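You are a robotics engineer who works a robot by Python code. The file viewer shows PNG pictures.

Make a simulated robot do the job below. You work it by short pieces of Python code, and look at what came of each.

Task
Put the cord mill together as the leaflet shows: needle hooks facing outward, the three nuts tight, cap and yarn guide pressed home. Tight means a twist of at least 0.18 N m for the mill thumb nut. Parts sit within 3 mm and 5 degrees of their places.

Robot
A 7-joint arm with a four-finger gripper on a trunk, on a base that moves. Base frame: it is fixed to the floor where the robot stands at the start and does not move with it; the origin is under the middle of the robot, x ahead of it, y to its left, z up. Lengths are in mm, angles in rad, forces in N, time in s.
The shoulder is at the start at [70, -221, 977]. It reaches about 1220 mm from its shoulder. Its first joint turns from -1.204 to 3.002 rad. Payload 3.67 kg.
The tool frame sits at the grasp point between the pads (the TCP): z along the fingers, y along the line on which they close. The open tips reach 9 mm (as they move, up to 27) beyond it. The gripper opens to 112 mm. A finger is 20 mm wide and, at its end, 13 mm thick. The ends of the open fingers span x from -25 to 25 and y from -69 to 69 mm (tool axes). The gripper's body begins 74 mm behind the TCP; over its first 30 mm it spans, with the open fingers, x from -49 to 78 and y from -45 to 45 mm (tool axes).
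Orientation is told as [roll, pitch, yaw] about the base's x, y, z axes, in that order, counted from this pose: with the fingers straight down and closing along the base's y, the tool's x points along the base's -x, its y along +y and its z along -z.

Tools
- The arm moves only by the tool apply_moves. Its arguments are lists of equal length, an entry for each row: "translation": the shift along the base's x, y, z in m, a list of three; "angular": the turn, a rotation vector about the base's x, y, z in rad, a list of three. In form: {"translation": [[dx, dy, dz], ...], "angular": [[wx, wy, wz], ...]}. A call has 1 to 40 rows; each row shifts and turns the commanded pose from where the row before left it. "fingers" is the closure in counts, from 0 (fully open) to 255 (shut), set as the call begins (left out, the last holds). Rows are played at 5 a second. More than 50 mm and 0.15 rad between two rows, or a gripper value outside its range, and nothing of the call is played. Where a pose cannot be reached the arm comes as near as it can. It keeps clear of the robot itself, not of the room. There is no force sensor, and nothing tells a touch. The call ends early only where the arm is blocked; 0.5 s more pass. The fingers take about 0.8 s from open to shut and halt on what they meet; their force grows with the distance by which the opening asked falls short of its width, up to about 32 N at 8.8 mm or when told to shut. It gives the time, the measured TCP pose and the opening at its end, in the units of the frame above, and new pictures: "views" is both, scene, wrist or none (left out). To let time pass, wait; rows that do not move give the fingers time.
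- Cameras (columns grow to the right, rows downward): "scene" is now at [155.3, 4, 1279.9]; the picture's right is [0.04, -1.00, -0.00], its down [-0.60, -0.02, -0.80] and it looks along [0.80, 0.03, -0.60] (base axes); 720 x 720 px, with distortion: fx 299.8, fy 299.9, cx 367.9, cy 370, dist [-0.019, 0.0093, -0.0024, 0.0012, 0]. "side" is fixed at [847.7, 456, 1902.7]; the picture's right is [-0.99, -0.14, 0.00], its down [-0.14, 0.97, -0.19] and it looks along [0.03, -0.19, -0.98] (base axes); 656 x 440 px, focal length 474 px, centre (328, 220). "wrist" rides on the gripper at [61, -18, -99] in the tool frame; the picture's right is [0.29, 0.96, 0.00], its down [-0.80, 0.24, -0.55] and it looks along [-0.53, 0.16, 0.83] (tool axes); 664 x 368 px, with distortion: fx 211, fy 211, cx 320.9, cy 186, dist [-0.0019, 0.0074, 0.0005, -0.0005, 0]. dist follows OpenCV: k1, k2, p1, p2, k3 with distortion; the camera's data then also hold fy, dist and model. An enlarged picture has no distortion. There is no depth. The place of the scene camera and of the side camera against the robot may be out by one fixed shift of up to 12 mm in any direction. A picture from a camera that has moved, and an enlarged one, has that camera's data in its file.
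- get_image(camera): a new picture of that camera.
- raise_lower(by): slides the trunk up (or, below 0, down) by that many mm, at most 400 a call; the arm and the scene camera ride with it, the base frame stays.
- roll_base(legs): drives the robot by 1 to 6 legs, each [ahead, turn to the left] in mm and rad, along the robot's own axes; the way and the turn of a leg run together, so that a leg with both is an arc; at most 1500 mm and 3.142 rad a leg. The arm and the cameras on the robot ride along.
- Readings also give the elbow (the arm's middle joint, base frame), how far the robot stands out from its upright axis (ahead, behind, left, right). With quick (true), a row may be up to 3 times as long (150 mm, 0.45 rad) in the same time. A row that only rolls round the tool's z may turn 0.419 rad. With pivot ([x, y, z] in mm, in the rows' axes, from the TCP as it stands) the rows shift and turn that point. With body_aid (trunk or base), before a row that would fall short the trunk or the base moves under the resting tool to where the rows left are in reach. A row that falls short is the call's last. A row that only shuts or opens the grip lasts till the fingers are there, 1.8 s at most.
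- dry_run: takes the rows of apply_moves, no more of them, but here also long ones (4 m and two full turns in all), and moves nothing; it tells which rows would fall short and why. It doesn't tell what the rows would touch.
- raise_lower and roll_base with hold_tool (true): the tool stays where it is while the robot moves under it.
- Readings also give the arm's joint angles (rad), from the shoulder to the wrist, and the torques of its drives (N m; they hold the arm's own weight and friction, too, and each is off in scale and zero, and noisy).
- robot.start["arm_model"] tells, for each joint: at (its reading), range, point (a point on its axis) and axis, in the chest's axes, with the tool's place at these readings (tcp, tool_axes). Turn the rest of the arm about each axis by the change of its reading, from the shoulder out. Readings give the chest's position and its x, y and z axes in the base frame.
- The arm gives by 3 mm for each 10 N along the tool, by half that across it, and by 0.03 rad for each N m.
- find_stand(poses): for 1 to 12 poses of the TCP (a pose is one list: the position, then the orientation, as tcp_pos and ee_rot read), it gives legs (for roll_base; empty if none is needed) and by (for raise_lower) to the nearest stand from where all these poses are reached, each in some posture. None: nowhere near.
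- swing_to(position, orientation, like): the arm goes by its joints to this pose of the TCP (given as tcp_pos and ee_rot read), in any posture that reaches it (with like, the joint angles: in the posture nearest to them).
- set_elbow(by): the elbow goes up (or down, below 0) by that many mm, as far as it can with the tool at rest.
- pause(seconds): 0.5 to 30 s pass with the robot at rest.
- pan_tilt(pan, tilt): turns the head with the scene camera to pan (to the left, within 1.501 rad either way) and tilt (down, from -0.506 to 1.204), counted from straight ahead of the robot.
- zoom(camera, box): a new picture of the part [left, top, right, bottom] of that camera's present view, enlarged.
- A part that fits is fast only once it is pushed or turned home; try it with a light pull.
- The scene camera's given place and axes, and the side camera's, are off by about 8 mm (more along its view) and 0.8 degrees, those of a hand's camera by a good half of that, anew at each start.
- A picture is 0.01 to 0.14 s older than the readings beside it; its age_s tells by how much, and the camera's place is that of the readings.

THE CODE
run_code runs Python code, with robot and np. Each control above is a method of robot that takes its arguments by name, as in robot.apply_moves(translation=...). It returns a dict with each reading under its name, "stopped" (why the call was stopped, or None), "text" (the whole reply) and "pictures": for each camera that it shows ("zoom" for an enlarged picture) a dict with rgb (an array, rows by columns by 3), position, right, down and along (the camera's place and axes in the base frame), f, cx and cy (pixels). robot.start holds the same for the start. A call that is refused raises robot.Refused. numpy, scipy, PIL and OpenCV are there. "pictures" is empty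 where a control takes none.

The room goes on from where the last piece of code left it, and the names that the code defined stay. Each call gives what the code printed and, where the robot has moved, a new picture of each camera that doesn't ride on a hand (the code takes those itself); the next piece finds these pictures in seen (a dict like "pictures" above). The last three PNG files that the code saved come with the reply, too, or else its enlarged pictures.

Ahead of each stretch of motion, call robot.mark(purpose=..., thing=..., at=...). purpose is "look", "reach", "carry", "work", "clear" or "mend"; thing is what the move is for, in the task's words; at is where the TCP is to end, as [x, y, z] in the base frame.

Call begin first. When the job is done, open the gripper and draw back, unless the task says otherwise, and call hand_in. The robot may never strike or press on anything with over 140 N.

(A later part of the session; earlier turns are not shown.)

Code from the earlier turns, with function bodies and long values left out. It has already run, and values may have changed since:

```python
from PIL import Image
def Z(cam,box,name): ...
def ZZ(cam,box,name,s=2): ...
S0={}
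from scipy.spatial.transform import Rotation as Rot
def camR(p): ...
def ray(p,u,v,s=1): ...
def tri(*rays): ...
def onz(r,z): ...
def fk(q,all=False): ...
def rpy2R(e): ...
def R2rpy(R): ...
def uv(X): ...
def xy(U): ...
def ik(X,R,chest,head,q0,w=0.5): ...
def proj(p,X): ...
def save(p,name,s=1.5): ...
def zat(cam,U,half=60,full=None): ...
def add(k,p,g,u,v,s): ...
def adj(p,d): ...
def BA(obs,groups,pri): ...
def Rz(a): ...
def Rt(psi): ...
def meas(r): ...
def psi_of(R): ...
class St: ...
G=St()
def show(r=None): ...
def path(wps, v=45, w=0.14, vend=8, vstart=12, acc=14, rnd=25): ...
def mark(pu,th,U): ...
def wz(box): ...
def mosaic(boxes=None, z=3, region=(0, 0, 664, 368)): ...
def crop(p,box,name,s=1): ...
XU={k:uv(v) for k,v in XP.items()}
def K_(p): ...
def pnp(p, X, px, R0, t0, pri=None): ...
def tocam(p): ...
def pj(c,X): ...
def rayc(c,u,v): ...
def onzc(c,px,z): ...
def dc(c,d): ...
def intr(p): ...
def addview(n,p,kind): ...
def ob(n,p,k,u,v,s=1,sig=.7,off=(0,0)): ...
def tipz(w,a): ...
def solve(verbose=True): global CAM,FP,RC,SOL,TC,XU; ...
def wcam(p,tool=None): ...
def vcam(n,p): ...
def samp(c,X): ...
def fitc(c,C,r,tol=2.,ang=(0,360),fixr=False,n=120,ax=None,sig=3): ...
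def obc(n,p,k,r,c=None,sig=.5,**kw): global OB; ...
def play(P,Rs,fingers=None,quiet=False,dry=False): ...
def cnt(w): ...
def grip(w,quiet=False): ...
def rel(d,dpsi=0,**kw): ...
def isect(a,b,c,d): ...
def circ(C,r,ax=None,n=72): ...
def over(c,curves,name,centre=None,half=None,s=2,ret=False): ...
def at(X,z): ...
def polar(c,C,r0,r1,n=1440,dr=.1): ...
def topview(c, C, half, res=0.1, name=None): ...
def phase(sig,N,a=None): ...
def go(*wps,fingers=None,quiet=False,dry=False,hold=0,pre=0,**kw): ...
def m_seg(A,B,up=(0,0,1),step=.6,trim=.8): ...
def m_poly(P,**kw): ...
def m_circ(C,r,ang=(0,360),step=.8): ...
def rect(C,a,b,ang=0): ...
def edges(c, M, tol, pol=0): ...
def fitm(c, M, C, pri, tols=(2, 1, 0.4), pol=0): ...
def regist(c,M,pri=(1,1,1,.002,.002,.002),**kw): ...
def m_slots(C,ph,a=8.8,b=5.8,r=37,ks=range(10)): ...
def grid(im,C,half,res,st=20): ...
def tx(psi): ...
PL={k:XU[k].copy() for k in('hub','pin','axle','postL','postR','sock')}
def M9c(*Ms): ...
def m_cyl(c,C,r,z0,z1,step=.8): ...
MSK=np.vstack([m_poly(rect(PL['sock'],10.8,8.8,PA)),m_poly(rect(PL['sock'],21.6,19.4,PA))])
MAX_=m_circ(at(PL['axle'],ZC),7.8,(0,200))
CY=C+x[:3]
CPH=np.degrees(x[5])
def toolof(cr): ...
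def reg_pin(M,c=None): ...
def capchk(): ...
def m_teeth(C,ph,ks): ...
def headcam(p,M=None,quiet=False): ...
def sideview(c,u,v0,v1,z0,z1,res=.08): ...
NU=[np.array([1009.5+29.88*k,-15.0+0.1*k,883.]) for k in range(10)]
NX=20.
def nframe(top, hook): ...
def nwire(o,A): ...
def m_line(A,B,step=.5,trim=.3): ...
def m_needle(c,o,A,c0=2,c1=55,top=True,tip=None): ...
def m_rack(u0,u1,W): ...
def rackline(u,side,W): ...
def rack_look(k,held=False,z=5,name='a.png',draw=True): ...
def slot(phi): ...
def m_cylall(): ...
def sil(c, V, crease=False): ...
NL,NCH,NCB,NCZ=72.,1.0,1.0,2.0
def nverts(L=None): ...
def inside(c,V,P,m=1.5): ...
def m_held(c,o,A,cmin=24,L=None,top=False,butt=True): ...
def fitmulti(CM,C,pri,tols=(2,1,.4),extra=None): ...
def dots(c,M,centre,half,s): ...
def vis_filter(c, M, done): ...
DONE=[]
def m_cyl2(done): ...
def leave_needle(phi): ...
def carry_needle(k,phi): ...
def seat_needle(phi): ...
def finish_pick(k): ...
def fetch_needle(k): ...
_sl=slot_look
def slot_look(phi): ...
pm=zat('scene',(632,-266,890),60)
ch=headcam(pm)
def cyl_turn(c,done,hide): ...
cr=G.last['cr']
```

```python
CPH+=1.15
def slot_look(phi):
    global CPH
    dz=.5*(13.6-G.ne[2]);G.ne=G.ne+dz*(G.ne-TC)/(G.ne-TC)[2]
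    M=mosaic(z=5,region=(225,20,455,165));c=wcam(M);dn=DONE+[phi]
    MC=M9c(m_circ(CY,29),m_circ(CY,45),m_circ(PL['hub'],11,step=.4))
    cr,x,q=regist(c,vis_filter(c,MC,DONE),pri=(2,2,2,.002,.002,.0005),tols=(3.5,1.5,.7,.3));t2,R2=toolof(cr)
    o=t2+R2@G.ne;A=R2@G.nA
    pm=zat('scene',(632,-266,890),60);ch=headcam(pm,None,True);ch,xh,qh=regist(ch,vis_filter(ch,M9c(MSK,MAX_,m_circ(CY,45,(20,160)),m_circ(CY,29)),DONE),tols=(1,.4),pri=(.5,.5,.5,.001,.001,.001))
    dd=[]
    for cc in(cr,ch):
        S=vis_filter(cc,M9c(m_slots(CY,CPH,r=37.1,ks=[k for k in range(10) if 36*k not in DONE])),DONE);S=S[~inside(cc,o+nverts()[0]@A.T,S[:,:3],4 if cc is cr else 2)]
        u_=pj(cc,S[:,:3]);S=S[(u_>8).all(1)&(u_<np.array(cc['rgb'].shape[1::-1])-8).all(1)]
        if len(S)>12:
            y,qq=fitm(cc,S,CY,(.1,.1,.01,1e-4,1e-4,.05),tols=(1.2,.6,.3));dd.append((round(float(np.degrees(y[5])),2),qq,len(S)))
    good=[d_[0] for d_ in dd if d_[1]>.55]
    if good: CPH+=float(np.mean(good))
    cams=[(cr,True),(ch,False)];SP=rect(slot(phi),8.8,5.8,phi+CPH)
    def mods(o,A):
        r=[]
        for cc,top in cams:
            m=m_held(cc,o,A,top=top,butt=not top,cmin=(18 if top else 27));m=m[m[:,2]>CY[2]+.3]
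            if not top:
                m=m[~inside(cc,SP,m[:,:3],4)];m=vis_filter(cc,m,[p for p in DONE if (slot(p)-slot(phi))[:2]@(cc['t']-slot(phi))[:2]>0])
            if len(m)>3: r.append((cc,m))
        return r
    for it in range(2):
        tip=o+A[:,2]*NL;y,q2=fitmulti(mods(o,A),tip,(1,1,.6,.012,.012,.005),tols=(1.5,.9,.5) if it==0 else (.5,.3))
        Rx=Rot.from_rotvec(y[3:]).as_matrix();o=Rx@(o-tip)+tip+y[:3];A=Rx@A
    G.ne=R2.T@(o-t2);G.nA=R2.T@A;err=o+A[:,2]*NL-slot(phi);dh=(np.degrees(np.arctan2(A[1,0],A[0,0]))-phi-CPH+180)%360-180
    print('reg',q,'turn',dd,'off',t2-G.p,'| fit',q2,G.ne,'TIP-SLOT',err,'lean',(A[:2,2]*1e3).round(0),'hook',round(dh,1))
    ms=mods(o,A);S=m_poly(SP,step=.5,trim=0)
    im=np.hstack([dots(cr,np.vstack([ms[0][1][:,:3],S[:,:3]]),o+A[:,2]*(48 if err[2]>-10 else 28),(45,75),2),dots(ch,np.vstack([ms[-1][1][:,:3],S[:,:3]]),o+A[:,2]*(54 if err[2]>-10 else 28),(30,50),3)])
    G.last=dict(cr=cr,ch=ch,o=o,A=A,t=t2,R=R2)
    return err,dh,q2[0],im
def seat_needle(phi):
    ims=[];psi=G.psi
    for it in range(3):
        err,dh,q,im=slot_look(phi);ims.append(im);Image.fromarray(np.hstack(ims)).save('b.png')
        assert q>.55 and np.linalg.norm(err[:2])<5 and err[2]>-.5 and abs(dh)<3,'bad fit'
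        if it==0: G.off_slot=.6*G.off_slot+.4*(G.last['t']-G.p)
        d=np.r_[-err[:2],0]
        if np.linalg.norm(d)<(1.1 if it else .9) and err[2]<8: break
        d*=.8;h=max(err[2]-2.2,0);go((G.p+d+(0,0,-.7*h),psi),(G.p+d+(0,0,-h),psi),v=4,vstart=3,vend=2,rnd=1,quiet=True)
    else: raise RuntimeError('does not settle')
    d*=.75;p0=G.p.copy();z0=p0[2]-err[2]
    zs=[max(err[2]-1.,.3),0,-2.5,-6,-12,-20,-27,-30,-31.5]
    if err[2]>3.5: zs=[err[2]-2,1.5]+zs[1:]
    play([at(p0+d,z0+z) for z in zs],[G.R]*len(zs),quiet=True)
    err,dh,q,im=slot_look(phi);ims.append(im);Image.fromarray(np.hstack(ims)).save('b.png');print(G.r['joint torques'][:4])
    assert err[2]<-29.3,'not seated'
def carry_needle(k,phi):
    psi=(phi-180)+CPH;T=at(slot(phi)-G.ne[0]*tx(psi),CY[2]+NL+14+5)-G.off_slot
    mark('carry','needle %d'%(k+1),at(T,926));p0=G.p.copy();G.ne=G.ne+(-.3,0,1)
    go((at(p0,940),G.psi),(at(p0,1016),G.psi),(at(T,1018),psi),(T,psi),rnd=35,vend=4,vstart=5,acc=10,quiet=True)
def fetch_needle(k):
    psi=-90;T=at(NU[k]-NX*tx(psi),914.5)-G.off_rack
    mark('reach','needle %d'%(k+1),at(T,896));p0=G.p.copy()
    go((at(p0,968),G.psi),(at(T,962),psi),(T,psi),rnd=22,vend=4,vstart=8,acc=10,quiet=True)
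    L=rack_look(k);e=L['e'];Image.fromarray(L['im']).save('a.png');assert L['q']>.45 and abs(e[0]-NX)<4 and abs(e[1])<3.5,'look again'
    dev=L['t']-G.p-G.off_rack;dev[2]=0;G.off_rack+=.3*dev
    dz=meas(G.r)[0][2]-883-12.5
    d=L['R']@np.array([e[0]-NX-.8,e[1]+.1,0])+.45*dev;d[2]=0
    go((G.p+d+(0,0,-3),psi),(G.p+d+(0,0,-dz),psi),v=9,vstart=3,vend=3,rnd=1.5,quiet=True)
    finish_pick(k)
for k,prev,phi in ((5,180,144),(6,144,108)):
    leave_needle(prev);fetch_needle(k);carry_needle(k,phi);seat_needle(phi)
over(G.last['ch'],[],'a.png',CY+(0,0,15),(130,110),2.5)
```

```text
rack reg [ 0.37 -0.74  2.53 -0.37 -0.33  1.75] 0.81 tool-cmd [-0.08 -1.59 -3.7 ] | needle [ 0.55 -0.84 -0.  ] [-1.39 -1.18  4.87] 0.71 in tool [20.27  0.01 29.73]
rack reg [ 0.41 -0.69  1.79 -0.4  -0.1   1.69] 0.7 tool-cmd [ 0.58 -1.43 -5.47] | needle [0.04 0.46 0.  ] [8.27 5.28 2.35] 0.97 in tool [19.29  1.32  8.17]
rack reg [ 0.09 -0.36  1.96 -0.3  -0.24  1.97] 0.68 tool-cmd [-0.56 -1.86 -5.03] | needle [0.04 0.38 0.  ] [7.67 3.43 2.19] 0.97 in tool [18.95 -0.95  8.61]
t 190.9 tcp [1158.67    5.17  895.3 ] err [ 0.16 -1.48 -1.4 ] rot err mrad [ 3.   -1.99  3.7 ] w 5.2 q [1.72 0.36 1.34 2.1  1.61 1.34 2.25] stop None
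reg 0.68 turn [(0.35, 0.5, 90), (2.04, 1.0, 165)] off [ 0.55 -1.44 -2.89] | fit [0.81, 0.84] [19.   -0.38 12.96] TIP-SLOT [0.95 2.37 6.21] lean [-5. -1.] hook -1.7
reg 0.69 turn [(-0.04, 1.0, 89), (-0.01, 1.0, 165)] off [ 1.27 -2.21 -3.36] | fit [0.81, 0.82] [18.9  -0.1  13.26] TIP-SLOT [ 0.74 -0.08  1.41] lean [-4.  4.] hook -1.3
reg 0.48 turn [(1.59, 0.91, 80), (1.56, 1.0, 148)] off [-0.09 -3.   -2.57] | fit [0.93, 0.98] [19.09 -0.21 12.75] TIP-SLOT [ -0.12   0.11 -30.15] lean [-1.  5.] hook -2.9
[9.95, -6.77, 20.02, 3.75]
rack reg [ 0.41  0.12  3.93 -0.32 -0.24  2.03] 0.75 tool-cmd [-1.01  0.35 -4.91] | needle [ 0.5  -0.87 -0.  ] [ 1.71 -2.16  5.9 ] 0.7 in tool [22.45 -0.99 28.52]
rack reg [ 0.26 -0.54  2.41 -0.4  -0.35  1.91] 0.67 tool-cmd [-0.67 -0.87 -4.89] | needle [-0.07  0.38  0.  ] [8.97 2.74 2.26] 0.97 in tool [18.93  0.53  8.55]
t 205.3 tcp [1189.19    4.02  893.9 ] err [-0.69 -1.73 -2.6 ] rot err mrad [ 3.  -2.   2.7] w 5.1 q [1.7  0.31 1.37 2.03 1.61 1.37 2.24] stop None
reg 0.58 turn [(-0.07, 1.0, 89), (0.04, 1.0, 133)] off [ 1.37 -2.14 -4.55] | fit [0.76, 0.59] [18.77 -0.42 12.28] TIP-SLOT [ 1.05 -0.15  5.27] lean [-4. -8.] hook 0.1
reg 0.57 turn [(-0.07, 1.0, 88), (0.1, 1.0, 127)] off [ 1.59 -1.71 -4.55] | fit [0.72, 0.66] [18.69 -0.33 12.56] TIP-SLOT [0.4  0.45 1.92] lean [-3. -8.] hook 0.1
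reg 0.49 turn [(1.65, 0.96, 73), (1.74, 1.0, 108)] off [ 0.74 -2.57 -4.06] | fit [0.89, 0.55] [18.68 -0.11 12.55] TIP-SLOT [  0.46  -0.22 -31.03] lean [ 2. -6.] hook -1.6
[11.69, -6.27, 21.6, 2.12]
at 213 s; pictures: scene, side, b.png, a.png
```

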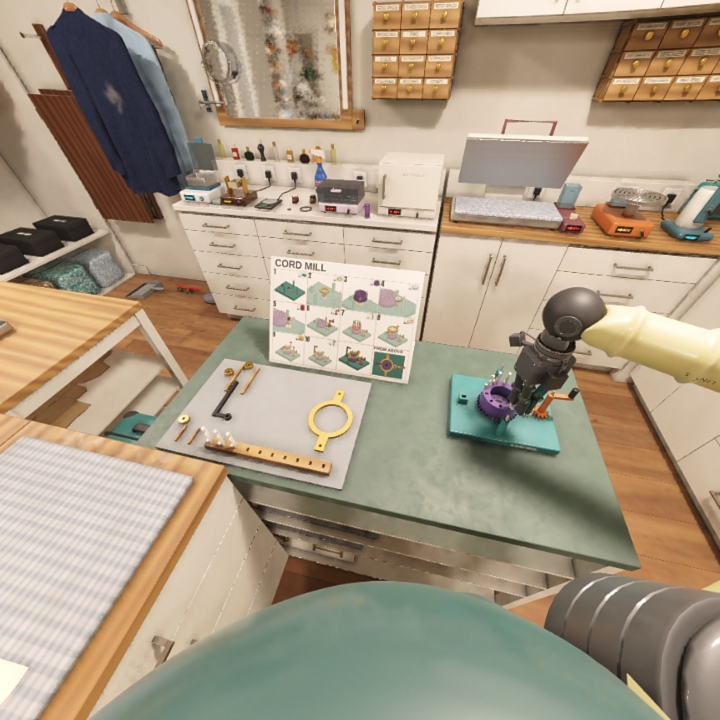

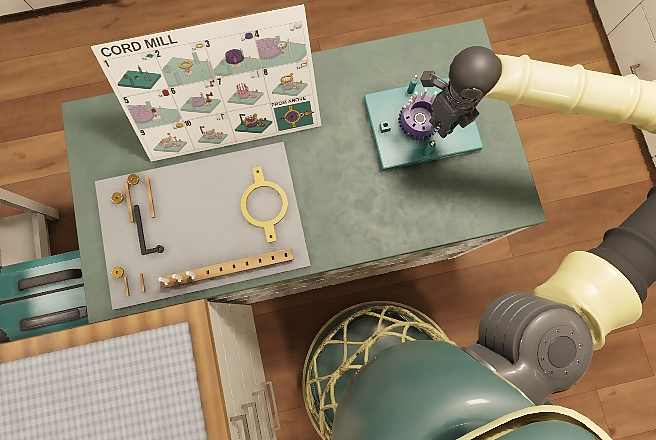

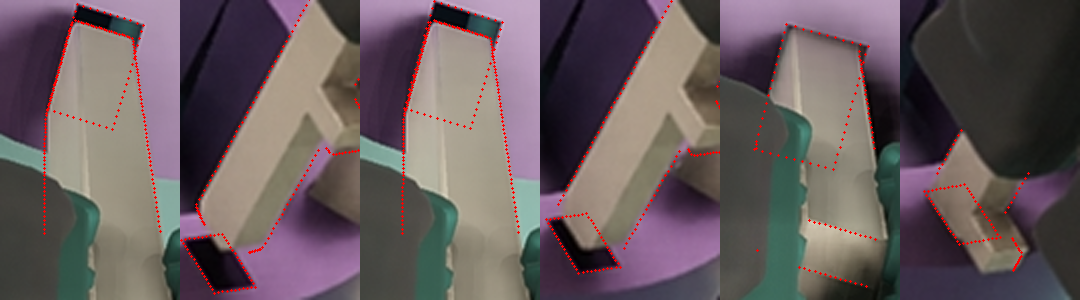

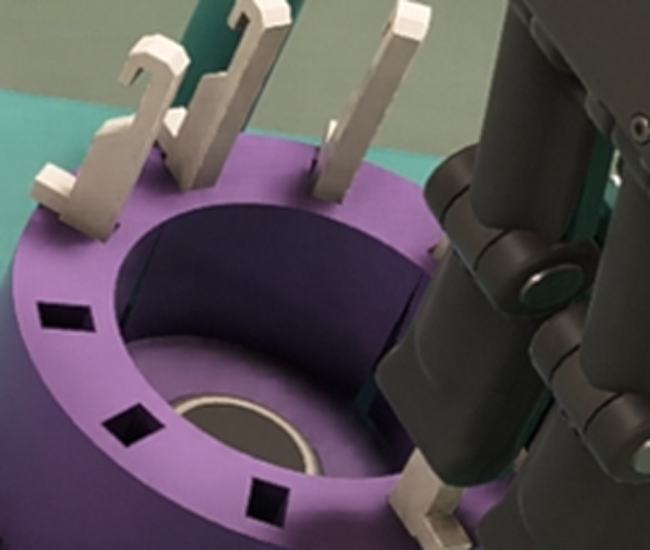

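```python
def leave_needle(phi):
    mark('clear','needle',G.p);grip(9.3,True);DONE.append(phi)
def fetch_needle(k):
    psi=-90;T=at(NU[k]-NX*tx(psi),914.5)-G.off_rack
    mark('reach','needle %d'%(k+1),at(T,896));p0=G.p.copy()
    go((at(p0,968),G.psi),(at(T,962),psi),(T,psi),rnd=22,vend=4,vstart=8,acc=10,quiet=True)
    L=rack_look(k);e=L['e'];Image.fromarray(L['im']).save('a.png');assert L['q']>.4 and abs(e[0]-NX)<5 and abs(e[1])<3.5,'look again'
    dev=L['t']-G.p-G.off_rack;dev[2]=0;G.off_rack+=.3*dev
    zz=meas(G.r)[0][2]-883;dz=zz-12.5;e=TC+(e-TC)*(zz-TC[2])/(e[2]-TC[2])
    d=L['R']@np.array([e[0]-NX-.8,e[1]+.1,0])+.45*dev;d[2]=0
    go((G.p+d+(0,0,-2.5),psi),(G.p+d+(0,0,-dz),psi),v=9,vstart=2,vend=3,rnd=1.5,quiet=True,fingers=cnt(12.8))
    finish_pick(k)
G.off_slot=np.array([1.2,-2.,-4.])
for k,prev,phi in ((7,108,72),(8,72,36)):
    leave_needle(prev);fetch_needle(k);carry_needle(k,phi);seat_needle(phi);print('CPH',CPH)
over(G.last['ch'],[],'a.png',CY+(0,0,15),(130,110),2.5)
```

```text
rack reg [ 1.14  0.32  2.43 -0.21 -0.45  2.02] 0.82 tool-cmd [-0.1  -0.36 -5.41] | needle [ 0.54 -0.88 -0.  ] [-5.62 -3.79  5.91] 0.66 in tool [21.26 -0.07 28.04]
rack reg [ 0.77  0.26  1.3  -0.28 -0.19  2.23] 0.68 tool-cmd [-0.5  -0.56 -4.98] | needle [-0.    0.38  0.  ] [7.8  4.17 2.08] 0.97 in tool [20.17  0.   10.46]
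t 219.5 tcp [1219.05    7.06  894.9 ] err [-0.14  0.28 -3.6 ] rot err mrad [2.  1.  1.7] w 5.0 q [1.73 0.25 1.34 1.97 1.65 1.33 2.22] stop None
reg 0.54 turn [(1.89, 0.98, 93), (2.02, 0.96, 94)] off [ 0.74 -0.81 -5.51] | fit [0.79, 0.34] [20.98 -0.28 14.12] TIP-SLOT [0.96 0.36 3.34] lean [-1. -0.] hook -1.4
reg 0.53 turn [(-0.02, 1.0, 80), (0.02, 1.0, 89)] off [ 1.79 -1.33 -5.39] | fit [0.76, 0.36] [21.03 -0.6  13.95] TIP-SLOT [ 1.05 -1.44  2.5 ] lean [ -8. -13.] hook -1.1
reg 0.56 turn [(-0.01, 1.0, 90), (0.1, 1.0, 96)] off [ 1.14 -1.34 -4.99] | fit [0.6, 0.31] [21.23 -0.96 13.32] TIP-SLOT [-0.51 -1.29  3.25] lean [-14. -23.] hook -0.9
Traceback (most recent call last):
  File "code70", line 15, in <module>
    leave_needle(prev);fetch_needle(k);carry_needle(k,phi);seat_needle(phi);print('CPH',CPH)
                                                           ~~~~~~~~~~~^^^^^
  File "code69", line 45, in seat_needle
    else: raise RuntimeError('does not settle')
          ^^^^^^^^^^^^^^^^^^^^^^^^^^^^^^^^^^^^^
RuntimeError: does not settle
at 226 s; pictures: scene, side, a.png, b.png
```

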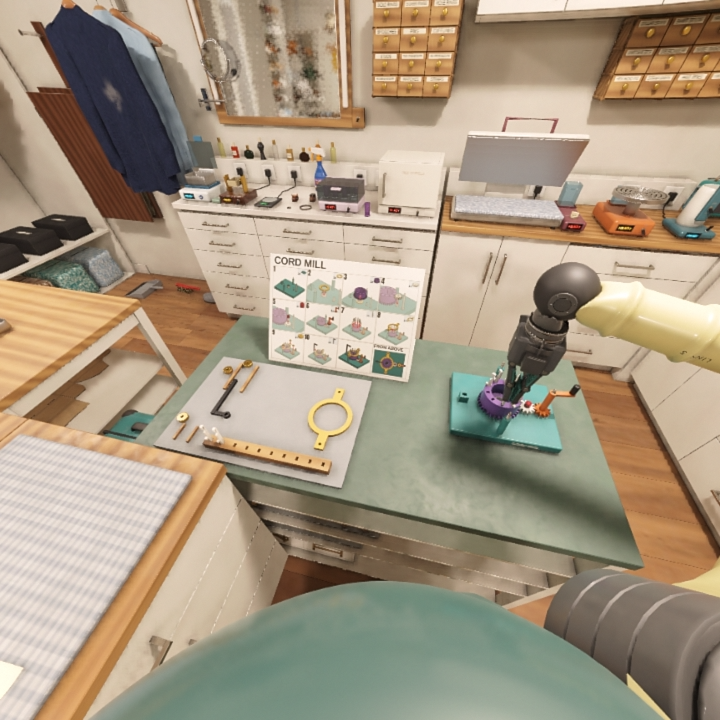

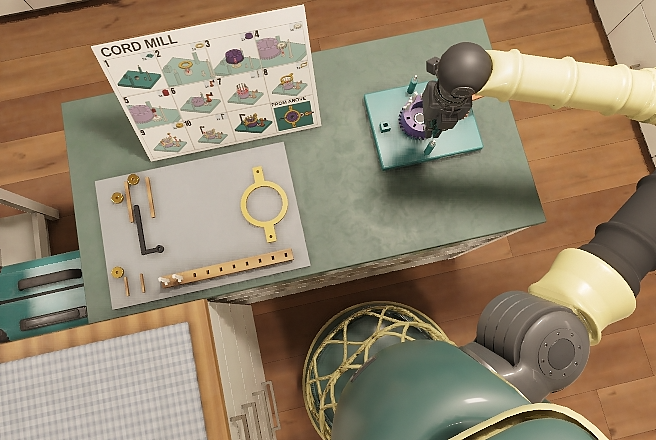

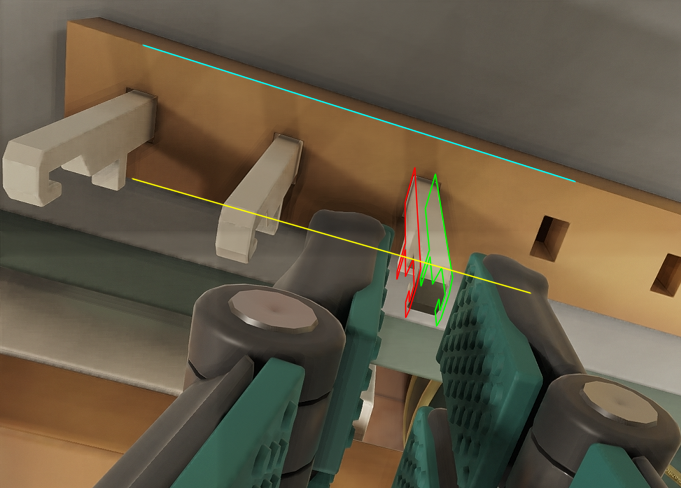

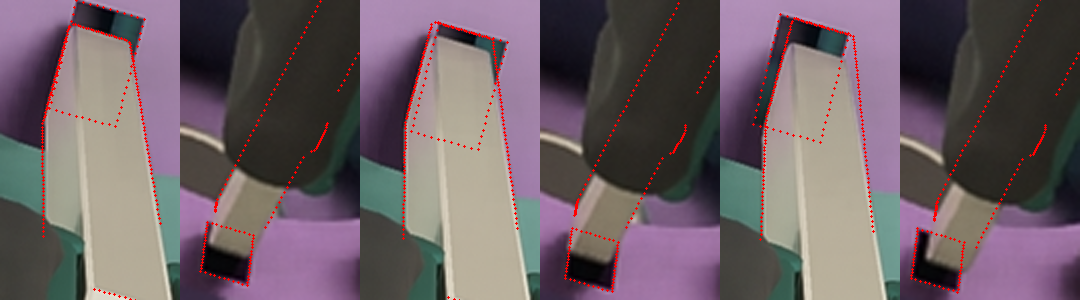

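```python
def finger_hidden(c,P,t,R,w=5.2):
    o=R.T@(c['t']-t);D=(P-t)@R-o;hid=np.zeros(len(P),bool)
    for x0,x1 in((-26,-4),(4,26)):
        for s in(1,-1):
            lo=np.array([x0,min(s*(w/2+.3),s*(w/2+14)),-70]);hi=np.array([x1,max(s*(w/2+.3),s*(w/2+14)),27.5])
            a=(lo-o)/D;b=(hi-o)/D;t0=np.minimum(a,b).max(1);t1=np.maximum(a,b).min(1);hid|=(t0<t1)&(t0<.999)
    return hid
def slot_look(phi,first=False):
    global CPH
    M=mosaic(z=5,region=(225,20,455,165));c=wcam(M)
    MC=M9c(m_circ(CY,29),m_circ(CY,45),m_circ(PL['hub'],11,step=.4))
    cr,x,q=regist(c,vis_filter(c,MC,DONE),pri=(2,2,2,.002,.002,.0005),tols=(3.5,1.5,.7,.3));t2,R2=toolof(cr)
    o=t2+R2@G.ne;A=R2@G.nA
    pm=zat('scene',(632,-266,890),60);ch=headcam(pm,None,True);m=vis_filter(ch,M9c(MSK,MAX_,m_circ(CY,45,(20,160)),m_circ(CY,29)),DONE)
    ch,xh,qh=regist(ch,m[~finger_hidden(ch,m[:,:3],t2,R2)],tols=(1,.4),pri=(.5,.5,.5,.001,.001,.001))
    dd=[]
    for cc in(cr,ch):
        S=vis_filter(cc,M9c(m_slots(CY,CPH,r=37.1,ks=[k for k in range(10) if 36*k not in DONE])),DONE);S=S[~inside(cc,o+nverts()[0]@A.T,S[:,:3],4 if cc is cr else 2)]
        u_=pj(cc,S[:,:3]);S=S[(u_>8).all(1)&(u_<np.array(cc['rgb'].shape[1::-1])-8).all(1)&~finger_hidden(cc,S[:,:3],t2,R2)] if len(S) else S
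        if len(S)>8:
            y,qq=fitm(cc,S,CY,(.1,.1,.01,1e-4,1e-4,.05),tols=(1.2,.6,.3));dd.append((round(float(np.degrees(y[5])),2),qq,len(S)))
    good=[d_[0] for d_ in dd if d_[1]>.55]
    if good: CPH+=float(np.mean(good))
    cams=[(cr,True),(ch,False)];SP=rect(slot(phi),8.8,5.8,phi+CPH)
    def mods(o,A):
        r=[]
        for cc,top in cams:
            m=m_held(cc,o,A,top=top,butt=not top,cmin=(18 if top else 27));m=m[m[:,2]>CY[2]+.3]
            if not top:
                m=m[~inside(cc,SP,m[:,:3],4)&~finger_hidden(cc,m[:,:3],t2,R2)];m=vis_filter(cc,m,[p for p in DONE if (slot(p)-slot(phi))[:2]@(cc['t']-slot(phi))[:2]>0]) if len(m) else m
            if len(m)>3: r.append((cc,m))
        return r
    for tl in ([(1.2,.8,.5),(.5,.3)] if first else [(.4,.3)]):
        tip=o+A[:,2]*NL;y,q2=fitmulti(mods(o,A),tip,(1,1,.5,.012,.012,.005) if first else (.2,.2,.15,.003,.003,.002),tols=tl)
        Rx=Rot.from_rotvec(y[3:]).as_matrix();o=Rx@(o-tip)+tip+y[:3];A=Rx@A
    G.ne=R2.T@(o-t2);G.nA=R2.T@A;err=o+A[:,2]*NL-slot(phi);dh=(np.degrees(np.arctan2(A[1,0],A[0,0]))-phi-CPH+180)%360-180
    print('reg',q,'turn',dd,'off',t2-G.p,'| fit',q2,G.ne,'TIP-SLOT',err,'lean',(A[:2,2]*1e3).round(0),'hook',round(dh,1))
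    ms=mods(o,A);S=m_poly(SP,step=.5,trim=0)
    im=np.hstack([dots(cr,np.vstack([ms[0][1][:,:3],S[:,:3]]),o+A[:,2]*(48 if err[2]>-10 else 28),(45,75),3),dots(ch,np.vstack([ms[-1][1][:,:3],S[:,:3]]),o+A[:,2]*(54 if err[2]>-10 else 28),(27,45),5)])
    G.last=dict(cr=cr,ch=ch,o=o,A=A,t=t2,R=R2)
    return err,dh,q2[0],im
G.ne=np.array([20.98,-.28,14.12]);G.nA=np.c_[(-1,0,0),(0,-1,0),(0,0,1)].astype(float)
err,dh,q,im=slot_look(72,True);Image.fromarray(im).save('a.png')
```

```text
reg 0.52 turn [(-0.09, 1.0, 92), (0.1, 1.0, 85)] off [ 0.73 -1.17 -4.71] | fit [0.84, 1.0] [20.84 -0.19 14.58] TIP-SLOT [-0.26  1.94  1.2 ] lean [-1. -2.] hook -1.4
at 226 s; pictures: a.png
```

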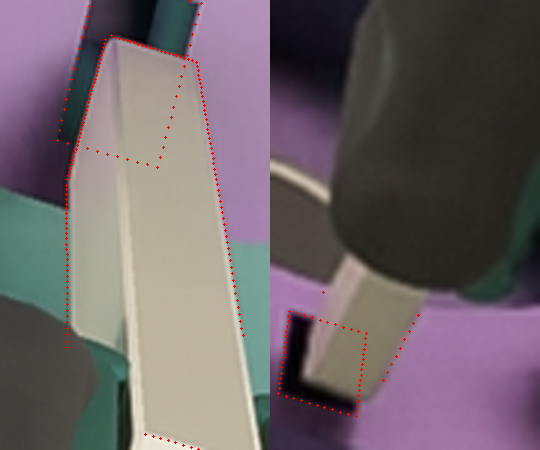

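```python
def seat_needle(phi,first=True,back=0,known=None):
    global CPH
    ims=[];psi=G.psi
    for it in range(3):
        err,dh,q,im=known if (known and it==0) else slot_look(phi,first and it==0);ims.append(im);Image.fromarray(np.hstack(ims)).save('b.png')
        assert q>.62 and np.linalg.norm(err[:2])<5 and err[2]>-.5 and abs(dh)<3.5 and np.abs(G.last['A'][:2,2]).max()<.02,'bad fit'
        if it==0 and first: G.off_slot=.6*G.off_slot+.4*(G.last['t']-G.p)
        d=np.r_[-err[:2],0]
        if np.linalg.norm(d)<(1.1 if it else .9) and err[2]<8: break
        d*=.8;h=max(err[2]-2.2,0);go((G.p+d+(0,0,-.7*h),psi),(G.p+d+(0,0,-h),psi),v=4,vstart=3,vend=2,rnd=1,quiet=True)
    else: raise RuntimeError('does not settle')
    d*=.75;p0=G.p.copy()+d;z0=p0[2]-err[2]
    zs=[max(err[2]-1.,.3),0,-2.5,-6,-12,-20,-27,-30,-31.5]
    if err[2]>3.5: zs=[err[2]-2,1.5]+zs[1:]
    fr=[np.clip((-z-6)/24,0,1) for z in zs];piv=at(CY,0)-(G.last['t']-G.p)*[1,1,0]
    P=[at(piv+Rz(np.radians(-back*f))@(at(p0,0)-piv),z0+z) for z,f in zip(zs,fr)]
    play(P,[Rt(psi-back*f) for f in fr],quiet=True);G.psi=psi-back;CPH-=max(back-1.2,0)
    err,dh,q,im=slot_look(phi);ims.append(im);Image.fromarray(np.hstack(ims)).save('b.png');print(G.r['joint torques'][:4],'CPH',CPH)
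    assert err[2]<-29.3,'not seated'
seat_needle(72,False,4,(err,dh,q,im))
```

```text
reg 0.53 turn [(-0.07, 1.0, 91), (0.1, 1.0, 93)] off [ 0.17 -1.05 -4.16] | fit [0.82, 1.0] [20.84 -0.19 14.59] TIP-SLOT [-0.56  0.52  1.74] lean [-0. -2.] hook -1.4
reg 0.59 turn [(-0.2, 1.0, 72), (-0.24, 1.0, 73)] off [-0.17 -1.48 -3.22] | fit [0.94] [20.88 -0.34 14.59] TIP-SLOT [  0.33   0.37 -30.76] lean [1. 8.] hook -2.4
[13.91, -7.56, 21.5, 0.85] CPH 5.1299032731819505
at 229 s; pictures: scene, side, b.png
```

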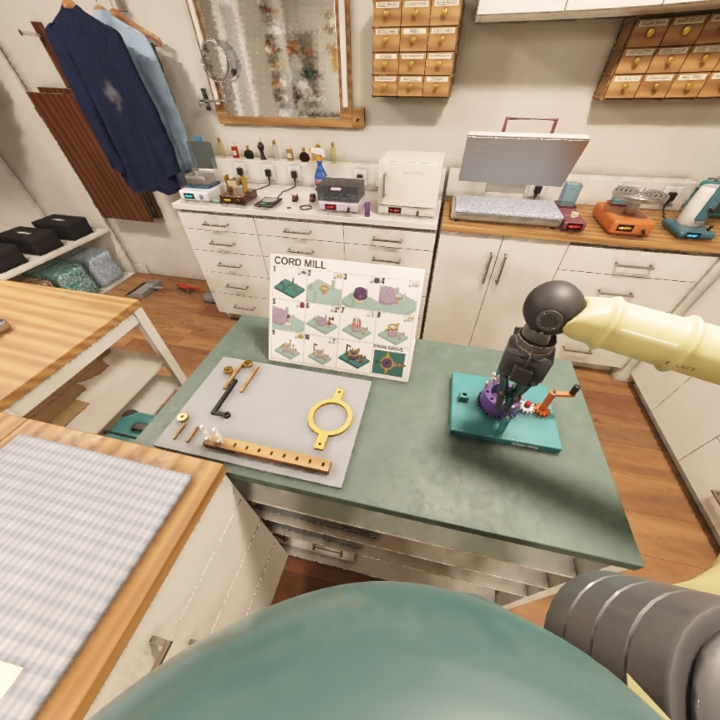

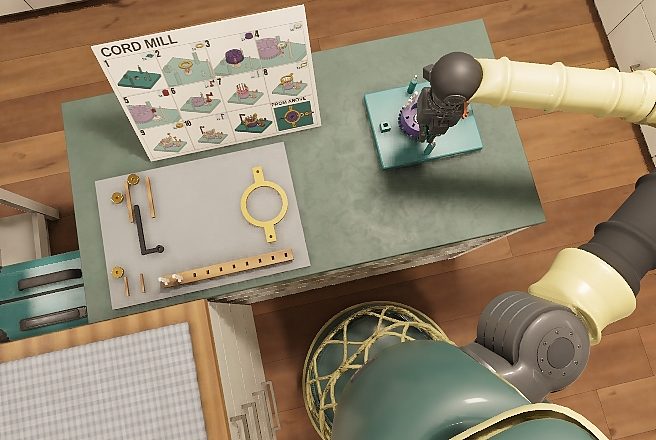

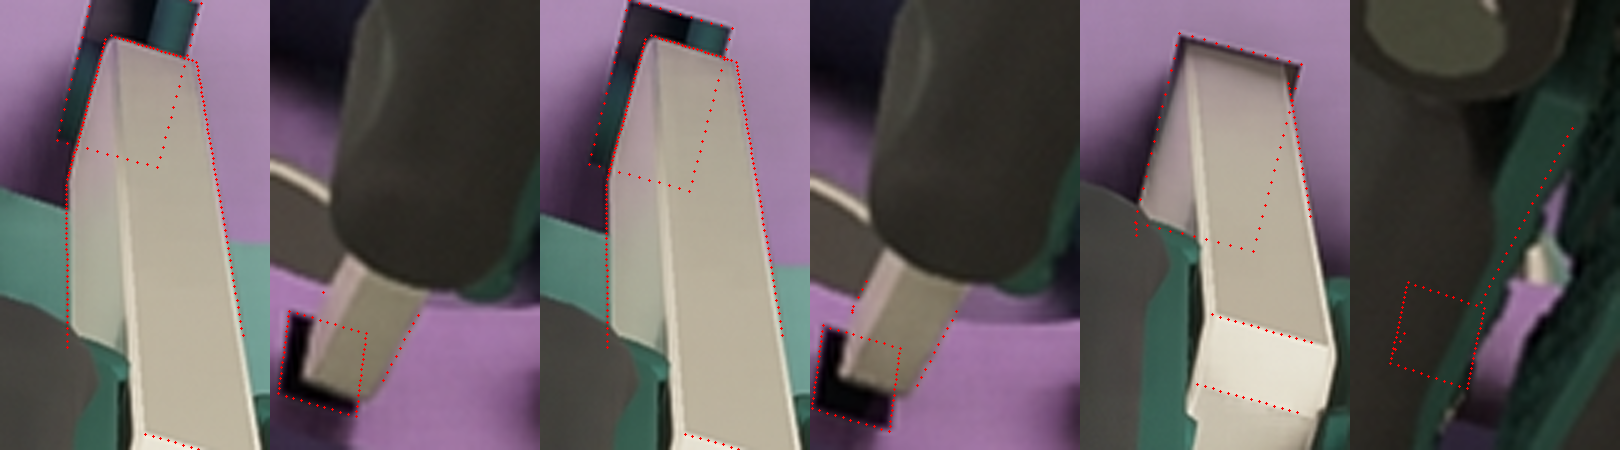

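```python
def fetch_needle(k):
    psi=-90;T=at(NU[k]-NX*tx(psi),914.5)-G.off_rack
    mark('reach','needle %d'%(k+1),at(T,896));p0=G.p.copy()
    go((at(p0,970),G.psi),(at(T,962),psi),(T,psi),rnd=18,vend=4,vstart=3,acc=8,quiet=True)
    L=rack_look(k);e=L['e'];Image.fromarray(L['im']).save('a.png');assert L['q']>.4 and abs(e[0]-NX)<5 and abs(e[1])<3.5,'look again'
    dev=L['t']-G.p-G.off_rack;dev[2]=0;G.off_rack+=.3*dev
    zz=meas(G.r)[0][2]-883;dz=zz-12.2;e=TC+(e-TC)*(zz-TC[2])/(e[2]-TC[2])
    d=L['R']@np.array([e[0]-NX-.8,e[1]+.1,0])+.45*dev;d[2]=0
    go((G.p+d+(0,0,-2.5),psi),(G.p+d+(0,0,-dz),psi),v=9,vstart=2,vend=3,rnd=1.5,quiet=True,fingers=cnt(12.8))
    finish_pick(k)
def cyl_update():
    global CPH
    pm=zat('side',(620,-266,860),55);cs=vcam('side',pm);cs,x,q=regist(cs,M9c(MSK,m_circ(PL['hub'],11),m_circ(at(PL['postL'],877.7),8,(200,340))),pri=(.3,.3,.3,.0005,.0005,.0005))
    S=M9c(m_slots(CY,CPH,r=37.1,ks=[k for k in range(10) if 36*k not in DONE]));y,qq=fitm(cs,S,CY,(.1,.1,.01,1e-4,1e-4,.1),tols=(2.2,1.2,.5));print('side: turn',np.degrees(y[5]).round(2),q,qq)
    if qq>.7 and q>.6: CPH+=float(np.degrees(y[5]))
    return cs
leave_needle(72);fetch_needle(8);cs=cyl_update();carry_needle(8,36);seat_needle(36,True,3.5)
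over(cs,[],'a.png',CY+(-25,0,15),(220,150),2)
```

```text
rack reg [ 0.21  0.14  2.24 -0.13 -0.21  1.31] 0.69 tool-cmd [-0.74 -0.26 -6.52] | needle [ 0.34 -0.74 -0.  ] [ 0.72 -0.06  5.46] 0.85 in tool [21.17 -0.66 26.89]
rack reg [ 0.23 -0.53  1.44 -0.36 -0.17  2.01] 0.68 tool-cmd [-1.44 -0.35 -5.31] | needle [-0.12  0.25  0.  ] [6.69 2.74 1.65] 0.97 in tool [20.41 -0.71 11.24]
t 235.5 tcp [1248.19    6.21  895.1 ] err [-0.98 -0.63 -4.4 ] rot err mrad [-5.   -2.   -0.29] w 5.1 q [1.71 0.21 1.36 1.9  1.63 1.36 2.2 ] stop None
side: turn 0.0 0.24 0.0
reg 0.57 turn [(-0.06, 1.0, 47), (-0.22, 1.0, 50)] off [-0.64 -2.24 -6.09] | fit [0.78, 0.92] [19.99 -0.09 14.58] TIP-SLOT [-1.15 -0.14  2.94] lean [0. 1.] hook 0.6
reg 0.55 turn [(0.1, 1.0, 57), (-0.27, 1.0, 36)] off [ 0.03 -1.24 -5.52] | fit [0.76, 0.96] [20.   -0.1  14.58] TIP-SLOT [0.42 0.88 2.78] lean [ 0. -0.] hook 0.7
reg 0.69 turn [(-0.56, 1.0, 38)] off [-0.69 -0.8  -5.45] | fit [0.94] [20.01 -0.1  14.57] TIP-SLOT [ -0.26   0.06 -31.4 ] lean [ 1. -4.] hook -0.0
[17.78, -5.9, 21.69, 2.65] CPH 2.044903273181951
at 243 s; pictures: scene, side, b.png, a.png
```

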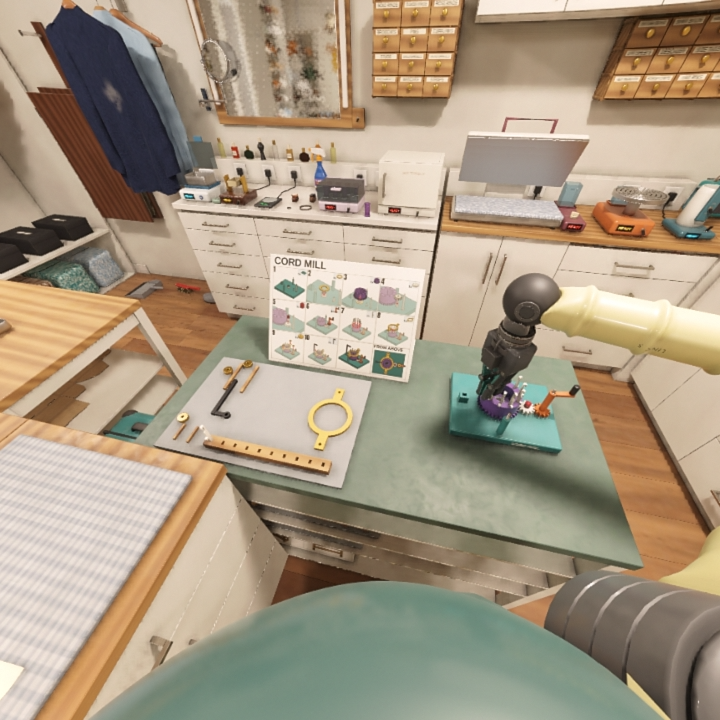

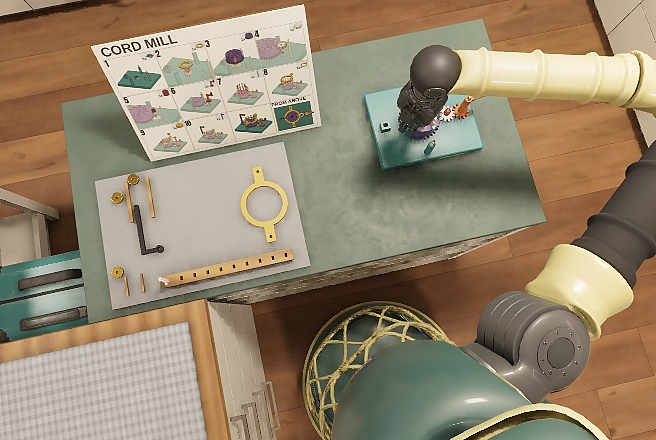

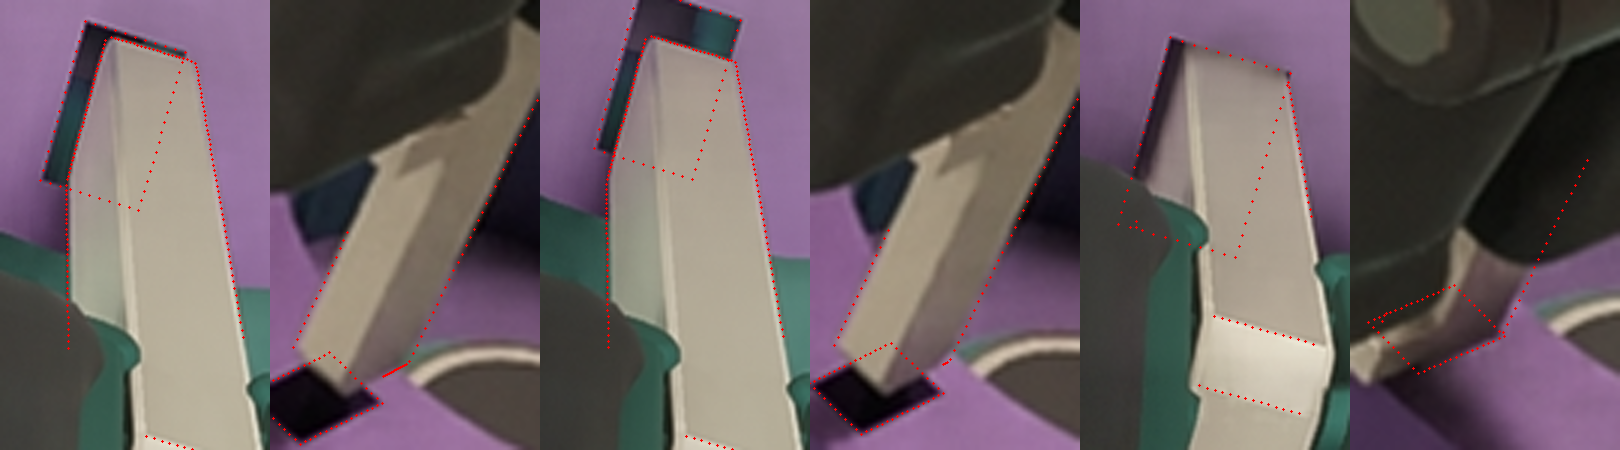

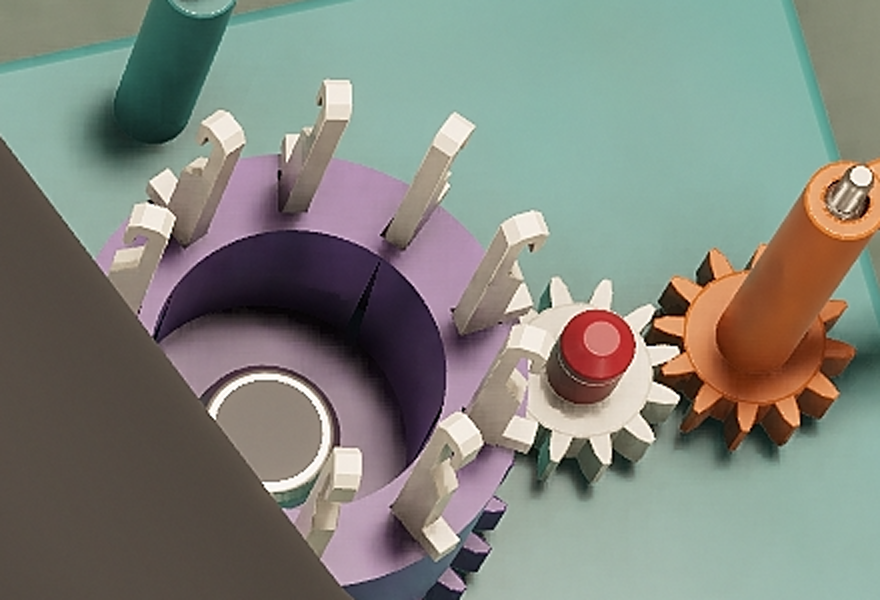

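```python
G.off_slot=np.array([-.6,-1.4,-5.])
leave_needle(36);fetch_needle(9);cs=cyl_update();carry_needle(9,0);print(G.r['joint angles']);seat_needle(0,True,max(CPH,0)+.7)
over(G.last['cr'],[],'a.png',s=.8)
```

```text
rack reg [ 1.26  0.1   0.36  0.01 -0.25  1.23] 0.73 tool-cmd [-1.35  0.89 -4.15] | needle [ 0.15 -0.49 -0.  ] [7.69 1.69 7.4 ] 0.94 in tool [21.83 -0.93 29.37]
rack reg [ 0.82 -0.73 -2.67 -0.38 -0.06  0.42] 0.71 tool-cmd [-0.7   0.97 -1.21] | needle [-0.13  0.15  0.  ] [4.76 0.81 1.08] 1.0 in tool [20.98  0.34 14.81]
t 249.8 tcp [1279.51    6.04  894.7 ] err [ 0.12 -0.03 -4.3 ] rot err mrad [-1.  -1.  -3.3] w 5.0 q [1.69 0.16 1.38 1.82 1.64 1.37 2.18] stop None
side: turn 0.83 0.32 1.0
[1.962, 1.489, 1.237, 2.239, 1.63, 1.599, 2.815]
reg 0.75 turn [(1.72, 0.8, 20), (0.19, 1.0, 27)] off [ 0.12 -1.35 -5.58] | fit [0.79, 0.63] [21.32 -0.31 13.35] TIP-SLOT [ 0.26 -0.36  5.21] lean [-5.  6.] hook -0.7
reg 0.69 turn [] off [-0.01 -0.54 -4.22] | fit [0.94, 0.53] [21.37 -0.32 13.24] TIP-SLOT [  0.41  -0.2  -30.16] lean [1. 4.] hook -2.0
[18.59, -7.45, 20.91, 1.05] CPH 1.4550000000000003
at 257 s; pictures: scene, side, b.png, a.png
```

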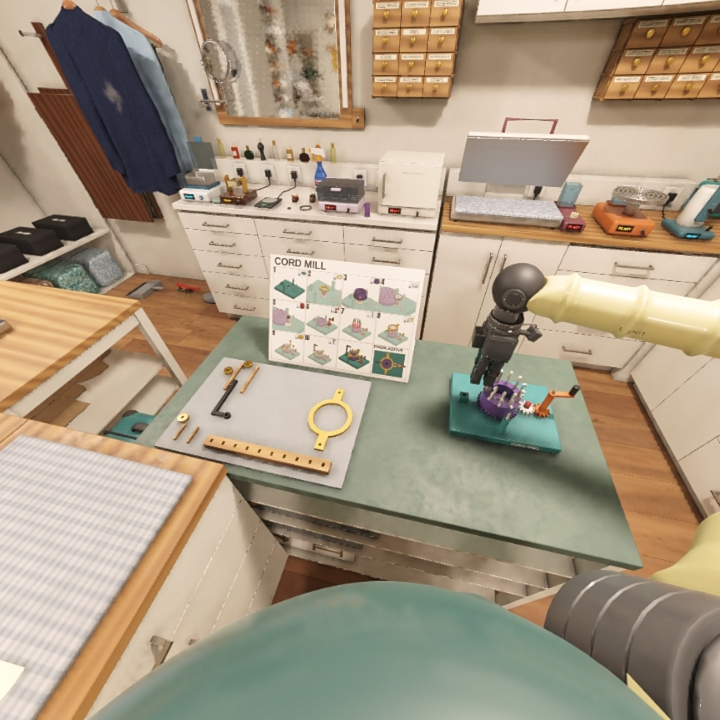

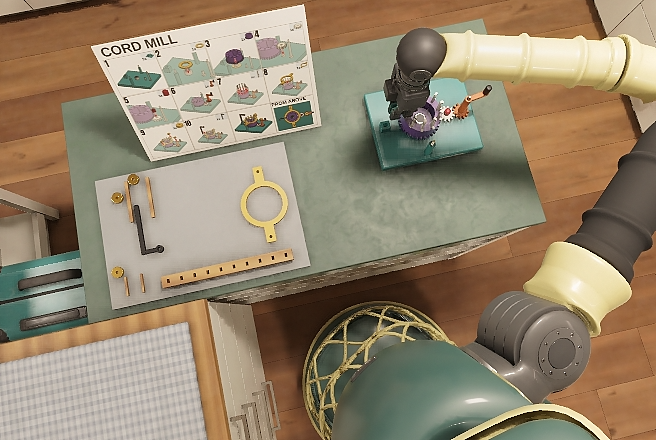

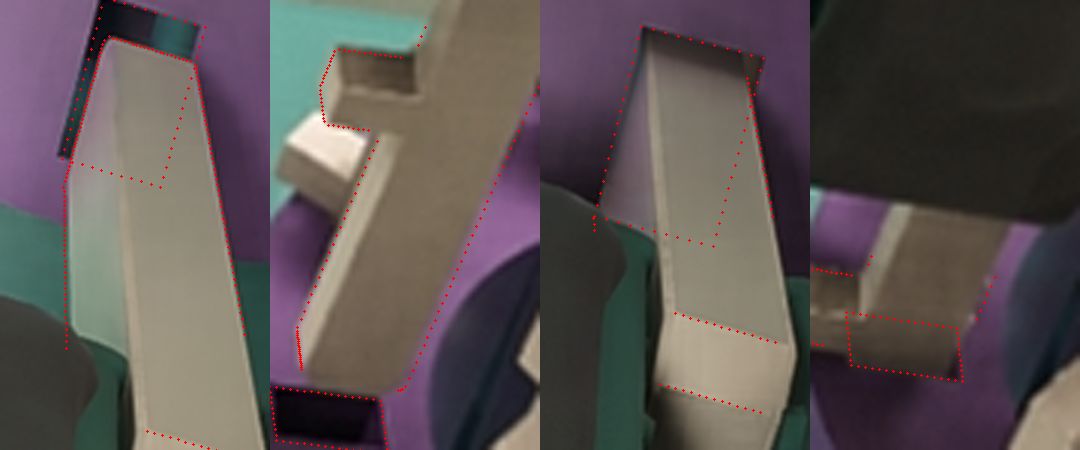

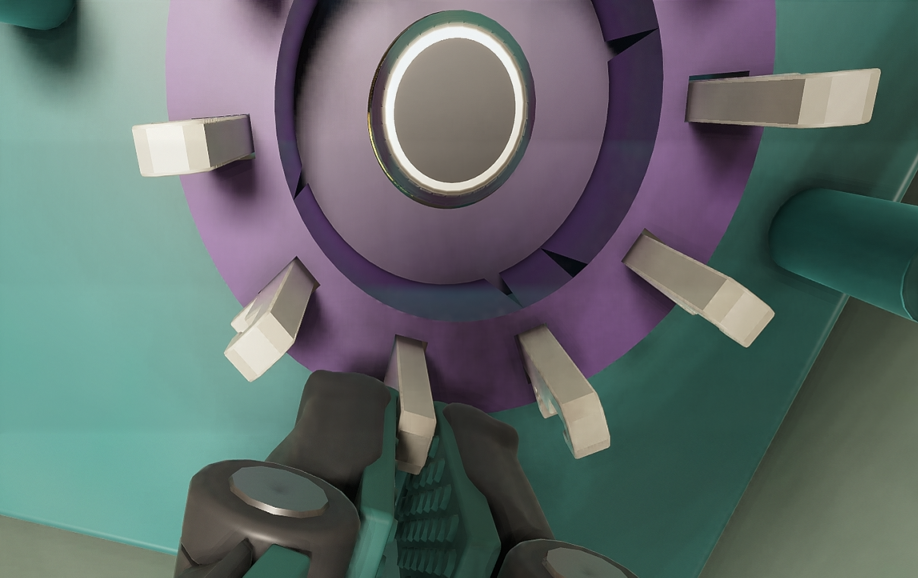

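```python
RC_=(XU['ringL']+XU['ringR'])/2;pr_=zat('side',RC_,55);cs=vcam('side',pr_)
Ci,ri,q=fitc(cs,RC_,44,1.5,ang=(20,160));Co,ro,q2=fitc(cs,RC_,56,1.5,ang=(-70,20));print(RC_,Ci,ri,q,Co,ro,q2)
cs4=vcam('side',S0['s4']);cs3=vcam('side',S0['s3']);print(fitc(cs4,XU['ringR'],3.5,1),fitc(cs3,XU['ringL'],3.5,1),np.linalg.norm(XU['ringL']-XU['ringR']),np.linalg.norm(PL['postL']-PL['postR']))
RA=np.degrees(np.arctan2(*(XU['ringL']-XU['ringR'])[1::-1]));print(RA)
leave_needle(0)
psi=RA-180;T=at(RC_-82*tx(psi),850)-(-.9,-1,-3)
mark('reach','ring',at(T,835));p0=G.p.copy()
go((at(p0,970),G.psi),(at(T,950),psi),(at(T,900),psi),rnd=18,vend=12,vstart=3,acc=8,quiet=True)
go((T,psi),fingers=cnt(30),v=22,vend=4)
M30=mosaic(z=4,region=(130,0,520,230));c=wcam(M30);t,R=M30['tool']
def m_ring(C,ang,ri=44,ro=56,hr=3.5,d=80.3,tw=22,tl=92.8,ends=(1,-1)):
    Rr=Rz(np.radians(ang));M=[m_circ(C,ri),m_circ(C,ro,(ang+14,ang+166)),m_circ(C,ro,(ang+194,ang+346))]
    for s in ends:
        P=[np.array(C)+Rr@np.array(p_) for p_ in((s*56,tw/2,0),(s*tl,tw/2,0),(s*tl,-tw/2,0),(s*56,-tw/2,0))]
        M+=[m_seg(P[i],P[i+1]) for i in range(3)]+[m_circ(np.array(C)+Rr@np.array([s*d,0,0]),hr,step=.25)]
    return M9c(*M)
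x,q=fitm(c,m_ring(RC_,RA),RC_,(2,2,2,.002,.002,.01),tols=(3,1.5,.7,.3));print(x,q)
Cr=RC_+x[:3];ra=RA+np.degrees(x[5]);print('centre in tool',R.T@(Cr-t),'angle',ra-180-psi_of(R))
Image.fromarray(dots(c,m_ring(Cr,ra),Cr+58*tx(ra),(600,420),1)).save('a.png')
pm=zat('scene',(620,-266,880),60);ch=headcam(pm);over(ch,[circ(CY+(0,0,41.5),37.1)],'b.png',CY+(-15,0,15),(200,140),2.5)
```

```text
[1035.57 -146.34  815.04] [1035.65 -146.37  815.04] 43.26 0.95 [1035.52 -146.37  815.04] 55.08 0.94
(array([1035.84, -226.36,  815.  ]), np.float64(3.65), 0.98) (array([1035.33,  -66.4 ,  815.07]), np.float64(3.68), 0.97) 160.17075978482356 160.32670376363902
90.17773037520226
t 262.7 tcp [1036.82  -61.83  847.8 ] err [ 0.61  1.52 -5.2 ] rot err mrad [-1.99 -2.01 -0.4 ] w 30.0 q [1.67 0.64 1.26 2.25 1.47 1.33 2.14] stop None
[-0.17 -0.18 -2.45 -0.   -0.    0.  ] 0.33
centre in tool [84.63  1.72 35.38] angle 0.07454023385326991
headreg [ 0.09  0.37  0.24 -0.04 -0.14 -0.44] 0.88 moved [-0.42 -0.27  6.5 ]
at 263 s; pictures: scene, side, a.png, b.png
```

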